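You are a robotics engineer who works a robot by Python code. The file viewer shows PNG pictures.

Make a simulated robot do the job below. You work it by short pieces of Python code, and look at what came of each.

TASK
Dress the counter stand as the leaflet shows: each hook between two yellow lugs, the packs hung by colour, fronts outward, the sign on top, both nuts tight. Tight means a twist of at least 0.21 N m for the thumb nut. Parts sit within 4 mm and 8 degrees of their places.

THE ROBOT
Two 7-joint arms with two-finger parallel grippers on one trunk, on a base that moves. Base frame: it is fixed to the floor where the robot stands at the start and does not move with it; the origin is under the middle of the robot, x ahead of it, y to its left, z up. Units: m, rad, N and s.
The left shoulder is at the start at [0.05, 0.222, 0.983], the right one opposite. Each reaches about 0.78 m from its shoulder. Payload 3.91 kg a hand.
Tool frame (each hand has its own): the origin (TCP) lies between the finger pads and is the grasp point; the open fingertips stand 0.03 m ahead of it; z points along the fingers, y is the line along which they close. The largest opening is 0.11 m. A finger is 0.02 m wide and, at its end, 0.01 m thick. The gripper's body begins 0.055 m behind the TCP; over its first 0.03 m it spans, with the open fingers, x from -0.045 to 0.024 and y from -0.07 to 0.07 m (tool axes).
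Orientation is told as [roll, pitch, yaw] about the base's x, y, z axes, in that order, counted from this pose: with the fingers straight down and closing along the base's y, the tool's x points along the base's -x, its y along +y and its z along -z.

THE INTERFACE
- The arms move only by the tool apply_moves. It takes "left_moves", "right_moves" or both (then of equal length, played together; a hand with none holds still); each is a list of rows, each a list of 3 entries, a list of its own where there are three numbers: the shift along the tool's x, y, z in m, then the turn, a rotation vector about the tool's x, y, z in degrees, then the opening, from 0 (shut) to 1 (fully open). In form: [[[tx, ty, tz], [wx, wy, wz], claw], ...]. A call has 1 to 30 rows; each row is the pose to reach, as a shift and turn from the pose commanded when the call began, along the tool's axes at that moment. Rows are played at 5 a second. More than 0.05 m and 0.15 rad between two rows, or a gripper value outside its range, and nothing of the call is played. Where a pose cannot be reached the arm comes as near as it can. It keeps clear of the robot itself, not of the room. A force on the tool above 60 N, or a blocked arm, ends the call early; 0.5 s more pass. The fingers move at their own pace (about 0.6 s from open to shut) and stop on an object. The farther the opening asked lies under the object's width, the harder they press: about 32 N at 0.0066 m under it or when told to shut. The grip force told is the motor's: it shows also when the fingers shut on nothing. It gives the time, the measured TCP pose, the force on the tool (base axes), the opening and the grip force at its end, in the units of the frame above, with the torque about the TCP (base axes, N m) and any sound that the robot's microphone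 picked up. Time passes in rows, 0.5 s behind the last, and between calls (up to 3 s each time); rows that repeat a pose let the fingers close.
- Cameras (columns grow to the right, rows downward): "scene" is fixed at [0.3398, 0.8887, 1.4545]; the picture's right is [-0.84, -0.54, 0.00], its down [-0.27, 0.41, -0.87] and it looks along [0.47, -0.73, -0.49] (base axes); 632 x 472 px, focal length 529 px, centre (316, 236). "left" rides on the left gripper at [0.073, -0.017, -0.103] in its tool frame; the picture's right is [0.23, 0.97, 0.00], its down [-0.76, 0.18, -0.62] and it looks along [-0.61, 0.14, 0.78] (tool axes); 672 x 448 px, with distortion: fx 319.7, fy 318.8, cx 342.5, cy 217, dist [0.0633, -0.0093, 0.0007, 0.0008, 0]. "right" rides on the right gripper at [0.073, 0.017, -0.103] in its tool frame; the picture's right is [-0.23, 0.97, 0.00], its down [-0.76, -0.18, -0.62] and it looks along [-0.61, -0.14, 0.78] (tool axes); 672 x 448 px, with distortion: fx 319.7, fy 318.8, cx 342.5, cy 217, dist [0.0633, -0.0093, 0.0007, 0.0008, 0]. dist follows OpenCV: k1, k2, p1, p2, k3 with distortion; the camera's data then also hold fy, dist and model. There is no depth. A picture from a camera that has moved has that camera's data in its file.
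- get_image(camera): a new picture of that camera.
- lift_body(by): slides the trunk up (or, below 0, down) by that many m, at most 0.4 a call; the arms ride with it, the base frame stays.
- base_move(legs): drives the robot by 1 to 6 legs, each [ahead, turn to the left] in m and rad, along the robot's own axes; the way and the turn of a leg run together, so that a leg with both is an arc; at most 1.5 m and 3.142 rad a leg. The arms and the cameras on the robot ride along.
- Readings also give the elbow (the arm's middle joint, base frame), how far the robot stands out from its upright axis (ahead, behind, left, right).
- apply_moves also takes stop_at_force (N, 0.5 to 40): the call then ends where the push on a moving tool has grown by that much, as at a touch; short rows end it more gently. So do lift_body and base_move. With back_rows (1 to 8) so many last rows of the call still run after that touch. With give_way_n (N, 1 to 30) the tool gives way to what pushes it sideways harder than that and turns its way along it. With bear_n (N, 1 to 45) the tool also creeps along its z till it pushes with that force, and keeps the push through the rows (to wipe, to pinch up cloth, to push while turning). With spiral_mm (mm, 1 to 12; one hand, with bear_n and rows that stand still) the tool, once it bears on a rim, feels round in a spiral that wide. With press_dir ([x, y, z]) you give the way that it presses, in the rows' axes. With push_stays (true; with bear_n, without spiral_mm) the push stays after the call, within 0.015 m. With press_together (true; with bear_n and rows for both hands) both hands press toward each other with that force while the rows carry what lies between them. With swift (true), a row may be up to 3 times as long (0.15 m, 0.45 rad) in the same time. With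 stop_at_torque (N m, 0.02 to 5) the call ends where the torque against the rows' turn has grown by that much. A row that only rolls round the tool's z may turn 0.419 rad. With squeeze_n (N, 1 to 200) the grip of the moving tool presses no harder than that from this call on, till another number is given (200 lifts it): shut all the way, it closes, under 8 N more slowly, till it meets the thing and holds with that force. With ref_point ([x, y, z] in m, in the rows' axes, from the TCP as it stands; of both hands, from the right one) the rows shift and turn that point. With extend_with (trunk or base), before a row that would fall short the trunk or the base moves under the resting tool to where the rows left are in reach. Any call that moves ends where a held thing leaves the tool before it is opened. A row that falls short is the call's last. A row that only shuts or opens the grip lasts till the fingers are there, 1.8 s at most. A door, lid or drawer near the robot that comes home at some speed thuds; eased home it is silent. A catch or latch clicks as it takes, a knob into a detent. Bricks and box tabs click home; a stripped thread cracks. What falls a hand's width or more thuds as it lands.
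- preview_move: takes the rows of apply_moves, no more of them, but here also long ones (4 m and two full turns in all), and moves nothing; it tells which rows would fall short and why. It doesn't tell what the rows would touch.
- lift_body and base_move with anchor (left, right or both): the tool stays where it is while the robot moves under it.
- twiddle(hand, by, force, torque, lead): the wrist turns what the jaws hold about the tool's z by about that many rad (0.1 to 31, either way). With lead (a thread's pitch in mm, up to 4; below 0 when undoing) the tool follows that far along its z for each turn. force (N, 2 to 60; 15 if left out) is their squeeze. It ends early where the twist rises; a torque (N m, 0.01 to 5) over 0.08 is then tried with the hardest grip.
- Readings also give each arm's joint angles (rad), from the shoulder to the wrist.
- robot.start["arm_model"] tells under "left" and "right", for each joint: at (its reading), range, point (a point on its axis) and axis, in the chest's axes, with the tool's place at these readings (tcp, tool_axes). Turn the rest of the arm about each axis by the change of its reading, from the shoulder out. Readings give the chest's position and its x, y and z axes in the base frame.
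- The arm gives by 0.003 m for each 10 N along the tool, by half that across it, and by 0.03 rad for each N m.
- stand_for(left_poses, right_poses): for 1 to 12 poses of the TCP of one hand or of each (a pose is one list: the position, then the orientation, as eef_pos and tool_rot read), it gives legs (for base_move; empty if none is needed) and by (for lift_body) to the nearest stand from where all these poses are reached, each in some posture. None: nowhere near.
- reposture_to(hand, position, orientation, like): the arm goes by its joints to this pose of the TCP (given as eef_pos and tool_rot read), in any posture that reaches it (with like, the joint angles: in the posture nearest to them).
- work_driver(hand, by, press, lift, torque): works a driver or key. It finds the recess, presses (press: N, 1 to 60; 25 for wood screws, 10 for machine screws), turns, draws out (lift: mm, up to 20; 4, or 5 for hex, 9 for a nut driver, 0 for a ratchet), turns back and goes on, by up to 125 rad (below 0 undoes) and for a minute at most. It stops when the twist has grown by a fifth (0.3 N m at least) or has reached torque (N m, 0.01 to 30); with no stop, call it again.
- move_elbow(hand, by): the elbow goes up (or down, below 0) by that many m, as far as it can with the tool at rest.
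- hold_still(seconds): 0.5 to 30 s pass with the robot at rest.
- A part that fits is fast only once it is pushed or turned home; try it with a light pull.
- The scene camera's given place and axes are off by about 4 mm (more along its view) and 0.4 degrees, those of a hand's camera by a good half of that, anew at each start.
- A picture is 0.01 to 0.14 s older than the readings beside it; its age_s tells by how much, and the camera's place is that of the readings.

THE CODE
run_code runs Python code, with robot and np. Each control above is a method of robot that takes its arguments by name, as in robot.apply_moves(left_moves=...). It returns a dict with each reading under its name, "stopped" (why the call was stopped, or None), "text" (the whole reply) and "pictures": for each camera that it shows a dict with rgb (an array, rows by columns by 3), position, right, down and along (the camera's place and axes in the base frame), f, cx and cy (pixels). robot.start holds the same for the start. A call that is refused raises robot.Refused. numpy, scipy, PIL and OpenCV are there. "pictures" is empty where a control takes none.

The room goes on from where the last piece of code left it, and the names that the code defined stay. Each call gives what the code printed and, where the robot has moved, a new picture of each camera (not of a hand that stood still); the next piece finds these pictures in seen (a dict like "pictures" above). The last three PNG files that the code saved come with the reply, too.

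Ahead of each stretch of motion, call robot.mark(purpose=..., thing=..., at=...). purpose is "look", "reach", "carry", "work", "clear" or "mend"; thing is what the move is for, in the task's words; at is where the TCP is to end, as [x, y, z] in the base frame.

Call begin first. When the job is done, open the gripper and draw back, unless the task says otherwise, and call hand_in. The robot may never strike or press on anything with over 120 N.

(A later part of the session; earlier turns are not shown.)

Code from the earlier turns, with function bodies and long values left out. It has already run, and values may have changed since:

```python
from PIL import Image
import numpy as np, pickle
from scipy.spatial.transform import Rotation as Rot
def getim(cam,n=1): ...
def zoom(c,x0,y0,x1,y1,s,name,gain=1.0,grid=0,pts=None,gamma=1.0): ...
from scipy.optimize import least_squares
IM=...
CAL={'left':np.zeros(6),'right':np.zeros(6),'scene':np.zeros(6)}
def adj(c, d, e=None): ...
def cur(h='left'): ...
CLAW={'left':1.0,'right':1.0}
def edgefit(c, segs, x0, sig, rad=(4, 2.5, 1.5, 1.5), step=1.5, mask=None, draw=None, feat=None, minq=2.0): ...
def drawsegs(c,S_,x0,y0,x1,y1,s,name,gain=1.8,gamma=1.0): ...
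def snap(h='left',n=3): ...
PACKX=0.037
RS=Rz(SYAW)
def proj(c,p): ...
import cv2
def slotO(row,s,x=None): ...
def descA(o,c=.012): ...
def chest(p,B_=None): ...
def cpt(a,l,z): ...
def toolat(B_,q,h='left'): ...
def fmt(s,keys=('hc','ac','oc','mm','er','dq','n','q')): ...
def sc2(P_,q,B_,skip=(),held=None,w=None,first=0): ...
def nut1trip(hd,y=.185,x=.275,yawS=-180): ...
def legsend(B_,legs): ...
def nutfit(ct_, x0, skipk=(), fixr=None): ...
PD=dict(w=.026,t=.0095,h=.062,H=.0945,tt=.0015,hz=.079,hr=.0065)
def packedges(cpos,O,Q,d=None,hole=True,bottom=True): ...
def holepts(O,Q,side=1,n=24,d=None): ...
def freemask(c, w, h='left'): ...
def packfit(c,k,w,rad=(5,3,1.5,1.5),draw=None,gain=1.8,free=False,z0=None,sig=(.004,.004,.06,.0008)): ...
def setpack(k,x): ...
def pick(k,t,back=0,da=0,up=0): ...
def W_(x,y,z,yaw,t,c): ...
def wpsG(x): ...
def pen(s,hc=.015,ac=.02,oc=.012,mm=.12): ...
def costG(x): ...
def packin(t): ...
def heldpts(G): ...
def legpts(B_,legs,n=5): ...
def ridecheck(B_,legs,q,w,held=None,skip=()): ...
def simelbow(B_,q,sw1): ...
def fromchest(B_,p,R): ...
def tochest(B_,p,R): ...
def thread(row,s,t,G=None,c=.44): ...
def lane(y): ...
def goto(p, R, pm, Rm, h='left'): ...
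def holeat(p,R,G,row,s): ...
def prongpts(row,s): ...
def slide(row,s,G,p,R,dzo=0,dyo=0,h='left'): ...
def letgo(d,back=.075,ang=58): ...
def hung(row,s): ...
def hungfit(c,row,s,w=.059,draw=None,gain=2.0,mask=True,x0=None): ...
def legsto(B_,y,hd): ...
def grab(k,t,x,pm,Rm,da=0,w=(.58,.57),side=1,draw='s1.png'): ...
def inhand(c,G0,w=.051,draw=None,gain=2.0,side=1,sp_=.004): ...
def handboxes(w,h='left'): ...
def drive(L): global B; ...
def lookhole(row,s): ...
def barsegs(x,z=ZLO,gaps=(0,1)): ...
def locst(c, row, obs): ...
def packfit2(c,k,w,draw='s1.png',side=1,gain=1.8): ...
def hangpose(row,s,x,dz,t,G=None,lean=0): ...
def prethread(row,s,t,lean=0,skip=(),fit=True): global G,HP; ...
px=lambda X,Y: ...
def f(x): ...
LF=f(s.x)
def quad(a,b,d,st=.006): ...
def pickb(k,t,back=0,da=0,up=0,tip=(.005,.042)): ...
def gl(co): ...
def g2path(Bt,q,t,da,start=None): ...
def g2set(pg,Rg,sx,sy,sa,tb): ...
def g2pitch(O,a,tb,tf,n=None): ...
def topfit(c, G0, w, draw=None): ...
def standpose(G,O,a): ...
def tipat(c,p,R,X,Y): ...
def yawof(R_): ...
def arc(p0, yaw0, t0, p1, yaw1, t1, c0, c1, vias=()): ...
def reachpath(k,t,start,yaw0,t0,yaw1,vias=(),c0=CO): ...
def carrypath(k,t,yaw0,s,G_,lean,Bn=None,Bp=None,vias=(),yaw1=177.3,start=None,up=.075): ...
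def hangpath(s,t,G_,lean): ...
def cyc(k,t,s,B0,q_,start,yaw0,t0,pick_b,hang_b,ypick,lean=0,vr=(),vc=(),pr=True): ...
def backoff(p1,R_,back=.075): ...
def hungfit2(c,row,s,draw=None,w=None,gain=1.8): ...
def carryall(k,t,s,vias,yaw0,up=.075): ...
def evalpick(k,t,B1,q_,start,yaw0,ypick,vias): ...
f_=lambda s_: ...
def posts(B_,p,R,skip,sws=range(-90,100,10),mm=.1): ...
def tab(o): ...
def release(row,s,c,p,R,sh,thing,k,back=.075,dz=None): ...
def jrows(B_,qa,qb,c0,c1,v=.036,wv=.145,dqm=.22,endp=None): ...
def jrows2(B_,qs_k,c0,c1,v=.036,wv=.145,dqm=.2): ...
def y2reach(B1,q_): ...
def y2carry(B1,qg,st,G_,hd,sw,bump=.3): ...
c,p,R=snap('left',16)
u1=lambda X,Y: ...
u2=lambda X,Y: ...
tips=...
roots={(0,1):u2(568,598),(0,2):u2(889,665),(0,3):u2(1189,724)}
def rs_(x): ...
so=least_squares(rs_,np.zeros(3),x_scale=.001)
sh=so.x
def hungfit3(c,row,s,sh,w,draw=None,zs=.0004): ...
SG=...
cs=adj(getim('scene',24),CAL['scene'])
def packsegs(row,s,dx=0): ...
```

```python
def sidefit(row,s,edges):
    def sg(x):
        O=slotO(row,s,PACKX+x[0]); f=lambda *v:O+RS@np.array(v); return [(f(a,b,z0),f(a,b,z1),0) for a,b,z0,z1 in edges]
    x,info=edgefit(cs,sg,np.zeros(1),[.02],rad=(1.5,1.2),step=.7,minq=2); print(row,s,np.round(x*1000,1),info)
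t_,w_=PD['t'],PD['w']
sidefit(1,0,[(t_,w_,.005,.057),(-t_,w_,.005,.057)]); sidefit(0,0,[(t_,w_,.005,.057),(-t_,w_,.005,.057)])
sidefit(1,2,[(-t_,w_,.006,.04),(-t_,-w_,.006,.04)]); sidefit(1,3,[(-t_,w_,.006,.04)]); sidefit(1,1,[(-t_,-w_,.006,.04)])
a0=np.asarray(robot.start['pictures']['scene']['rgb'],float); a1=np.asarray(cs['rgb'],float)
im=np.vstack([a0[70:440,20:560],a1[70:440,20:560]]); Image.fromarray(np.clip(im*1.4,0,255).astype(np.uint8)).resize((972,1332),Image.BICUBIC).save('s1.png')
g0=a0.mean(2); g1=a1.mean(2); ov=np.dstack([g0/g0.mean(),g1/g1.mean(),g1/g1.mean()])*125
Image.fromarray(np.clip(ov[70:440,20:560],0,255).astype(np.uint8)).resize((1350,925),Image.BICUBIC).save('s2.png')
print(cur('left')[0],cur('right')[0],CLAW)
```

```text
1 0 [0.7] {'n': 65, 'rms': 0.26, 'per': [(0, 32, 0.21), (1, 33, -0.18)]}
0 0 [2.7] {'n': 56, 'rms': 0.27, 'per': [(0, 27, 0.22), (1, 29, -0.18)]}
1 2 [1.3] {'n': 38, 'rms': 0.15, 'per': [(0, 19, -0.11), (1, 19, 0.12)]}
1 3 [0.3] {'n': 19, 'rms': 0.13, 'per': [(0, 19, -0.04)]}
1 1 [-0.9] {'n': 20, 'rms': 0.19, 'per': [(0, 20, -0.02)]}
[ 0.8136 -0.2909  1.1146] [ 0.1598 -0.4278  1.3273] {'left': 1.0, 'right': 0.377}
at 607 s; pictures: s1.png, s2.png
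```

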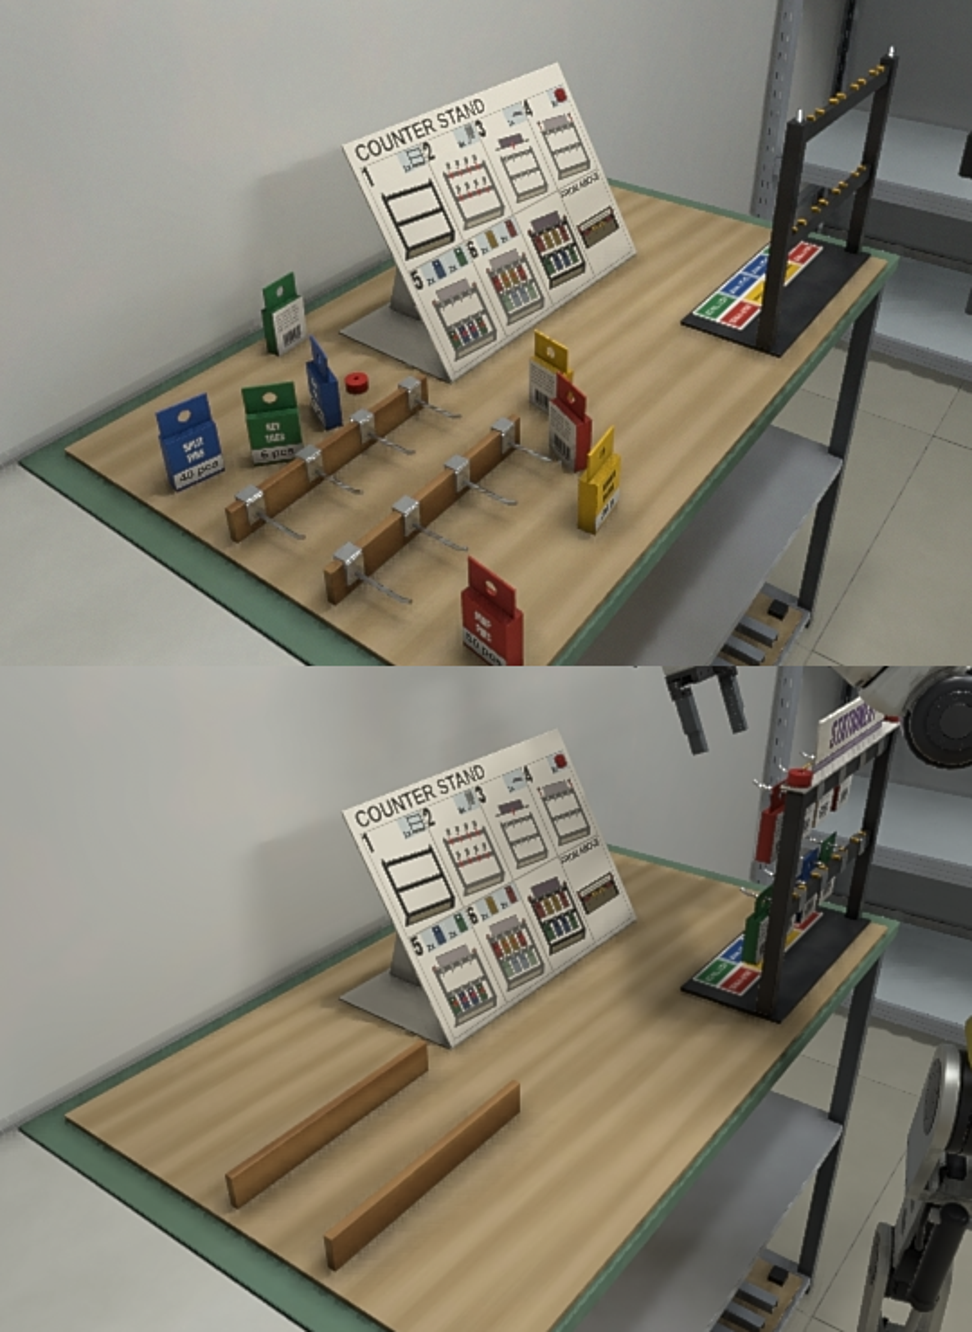

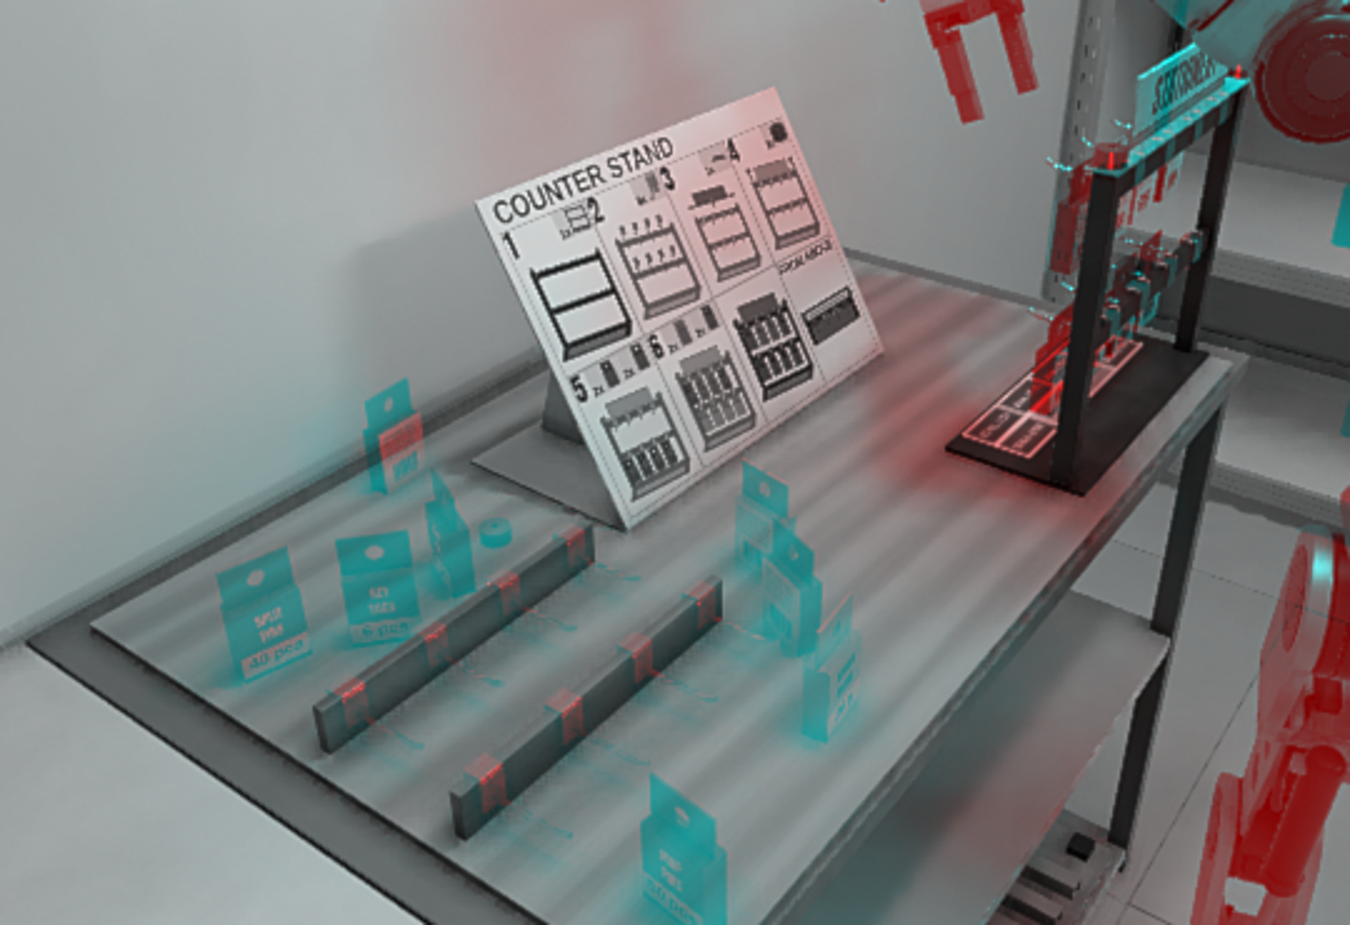

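```python
ex_=(LF[3]-LF[0]); ey_=(LF[1]-LF[0]); nrm=np.cross(ex_,ey_); nrm/=np.linalg.norm(nrm)
Pq=LF[0]+ex_*.865+ey_*.22
imgs={n:v for n,v in list(globals().items()) if isinstance(v,dict) and 'rgb' in v and 'position' in v}; imgs.update({'IM'+n:v for n,v in IM.items() if isinstance(v,dict) and 'rgb' in v})
rk=[]
for n_,v_i in imgs.items():
    try:
        if (Pq-np.array(v_i['position']))@np.array(v_i['along'])<.03: continue
        U=proj(v_i,np.array([Pq,Pq+ex_/421,Pq+ey_/304])); H_i,W_i=np.shape(v_i['rgb'])[:2]
        if 20<U[0,0]<W_i-20 and 15<U[0,1]<(H_i-15 if W_i==632 else 260): rk.append((round(float(np.linalg.norm(U[2]-U[0])),2),round(float(np.linalg.norm(U[1]-U[0])),2),n_,np.round(U[0])))
    except Exception as e_x: pass
rk.sort(key=lambda a:-a[0]); print(rk[:8])
def rect(v_i,u0,u1_,v0,v1,s=10):
    us=np.arange(u0*421,u1_*421,1/s); vs=np.arange(v1*304,v0*304,-1/s); Uu,Vv=np.meshgrid(us,vs)
    U=proj(v_i,LF[0]+Uu.reshape(-1,1)*ex_/421+Vv.reshape(-1,1)*ey_/304).astype(np.float32)
    return cv2.remap(np.asarray(v_i['rgb'],np.float32),U[:,0].reshape(Uu.shape),U[:,1].reshape(Uu.shape),cv2.INTER_CUBIC)
ims=[rect(imgs[a[2]],.72,1.0,.1,.36,6) for a in rk[:4]]
ims=[np.clip(i_*220/np.percentile(i_,95),0,255).astype(np.uint8) for i_ in ims]
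Image.fromarray(np.vstack([np.hstack(ims[:2]),np.hstack(ims[2:4])])).save('s1.png')
```

```text
[(1.02, 1.26, 'c9', array([519., 135.])), (0.89, 1.12, 'c28', array([ 88., 113.])), (0.78, 0.99, 'c17', array([617., 169.])), (0.73, 0.76, 'c27', array([523., 189.])), (0.65, 0.73, 'c16', array([537., 221.])), (0.64, 0.7, 'c15', array([529., 226.])), (0.63, 0.7, 'c14', array([526., 222.])), (0.62, 1.93, 'c2', array([ 25., 154.]))]
at 607 s; pictures: s1.png
```

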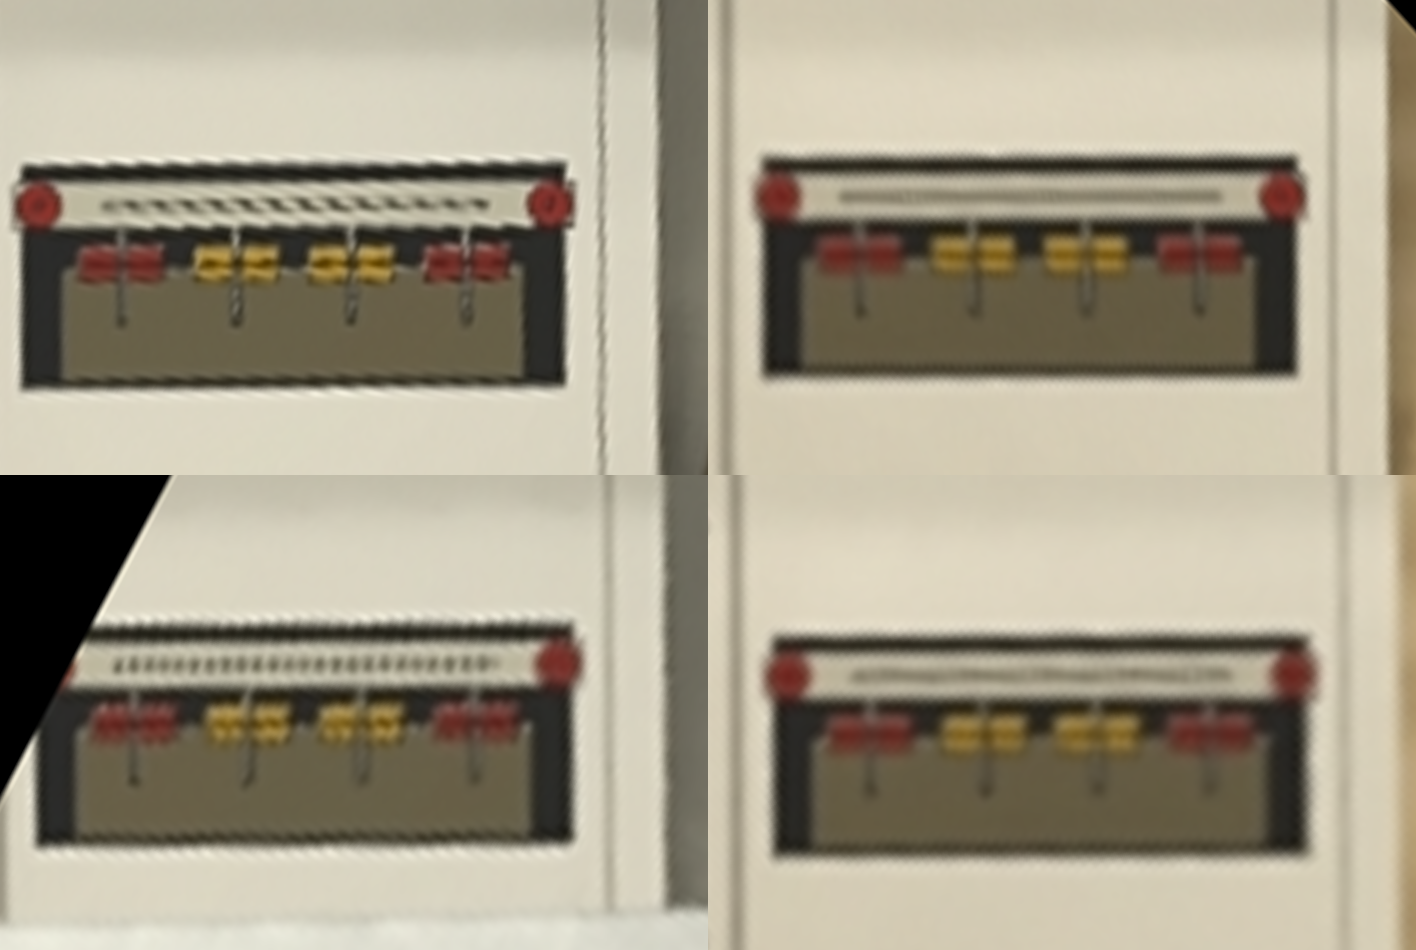

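Request:
hand_in()

```text
Handed in.
```

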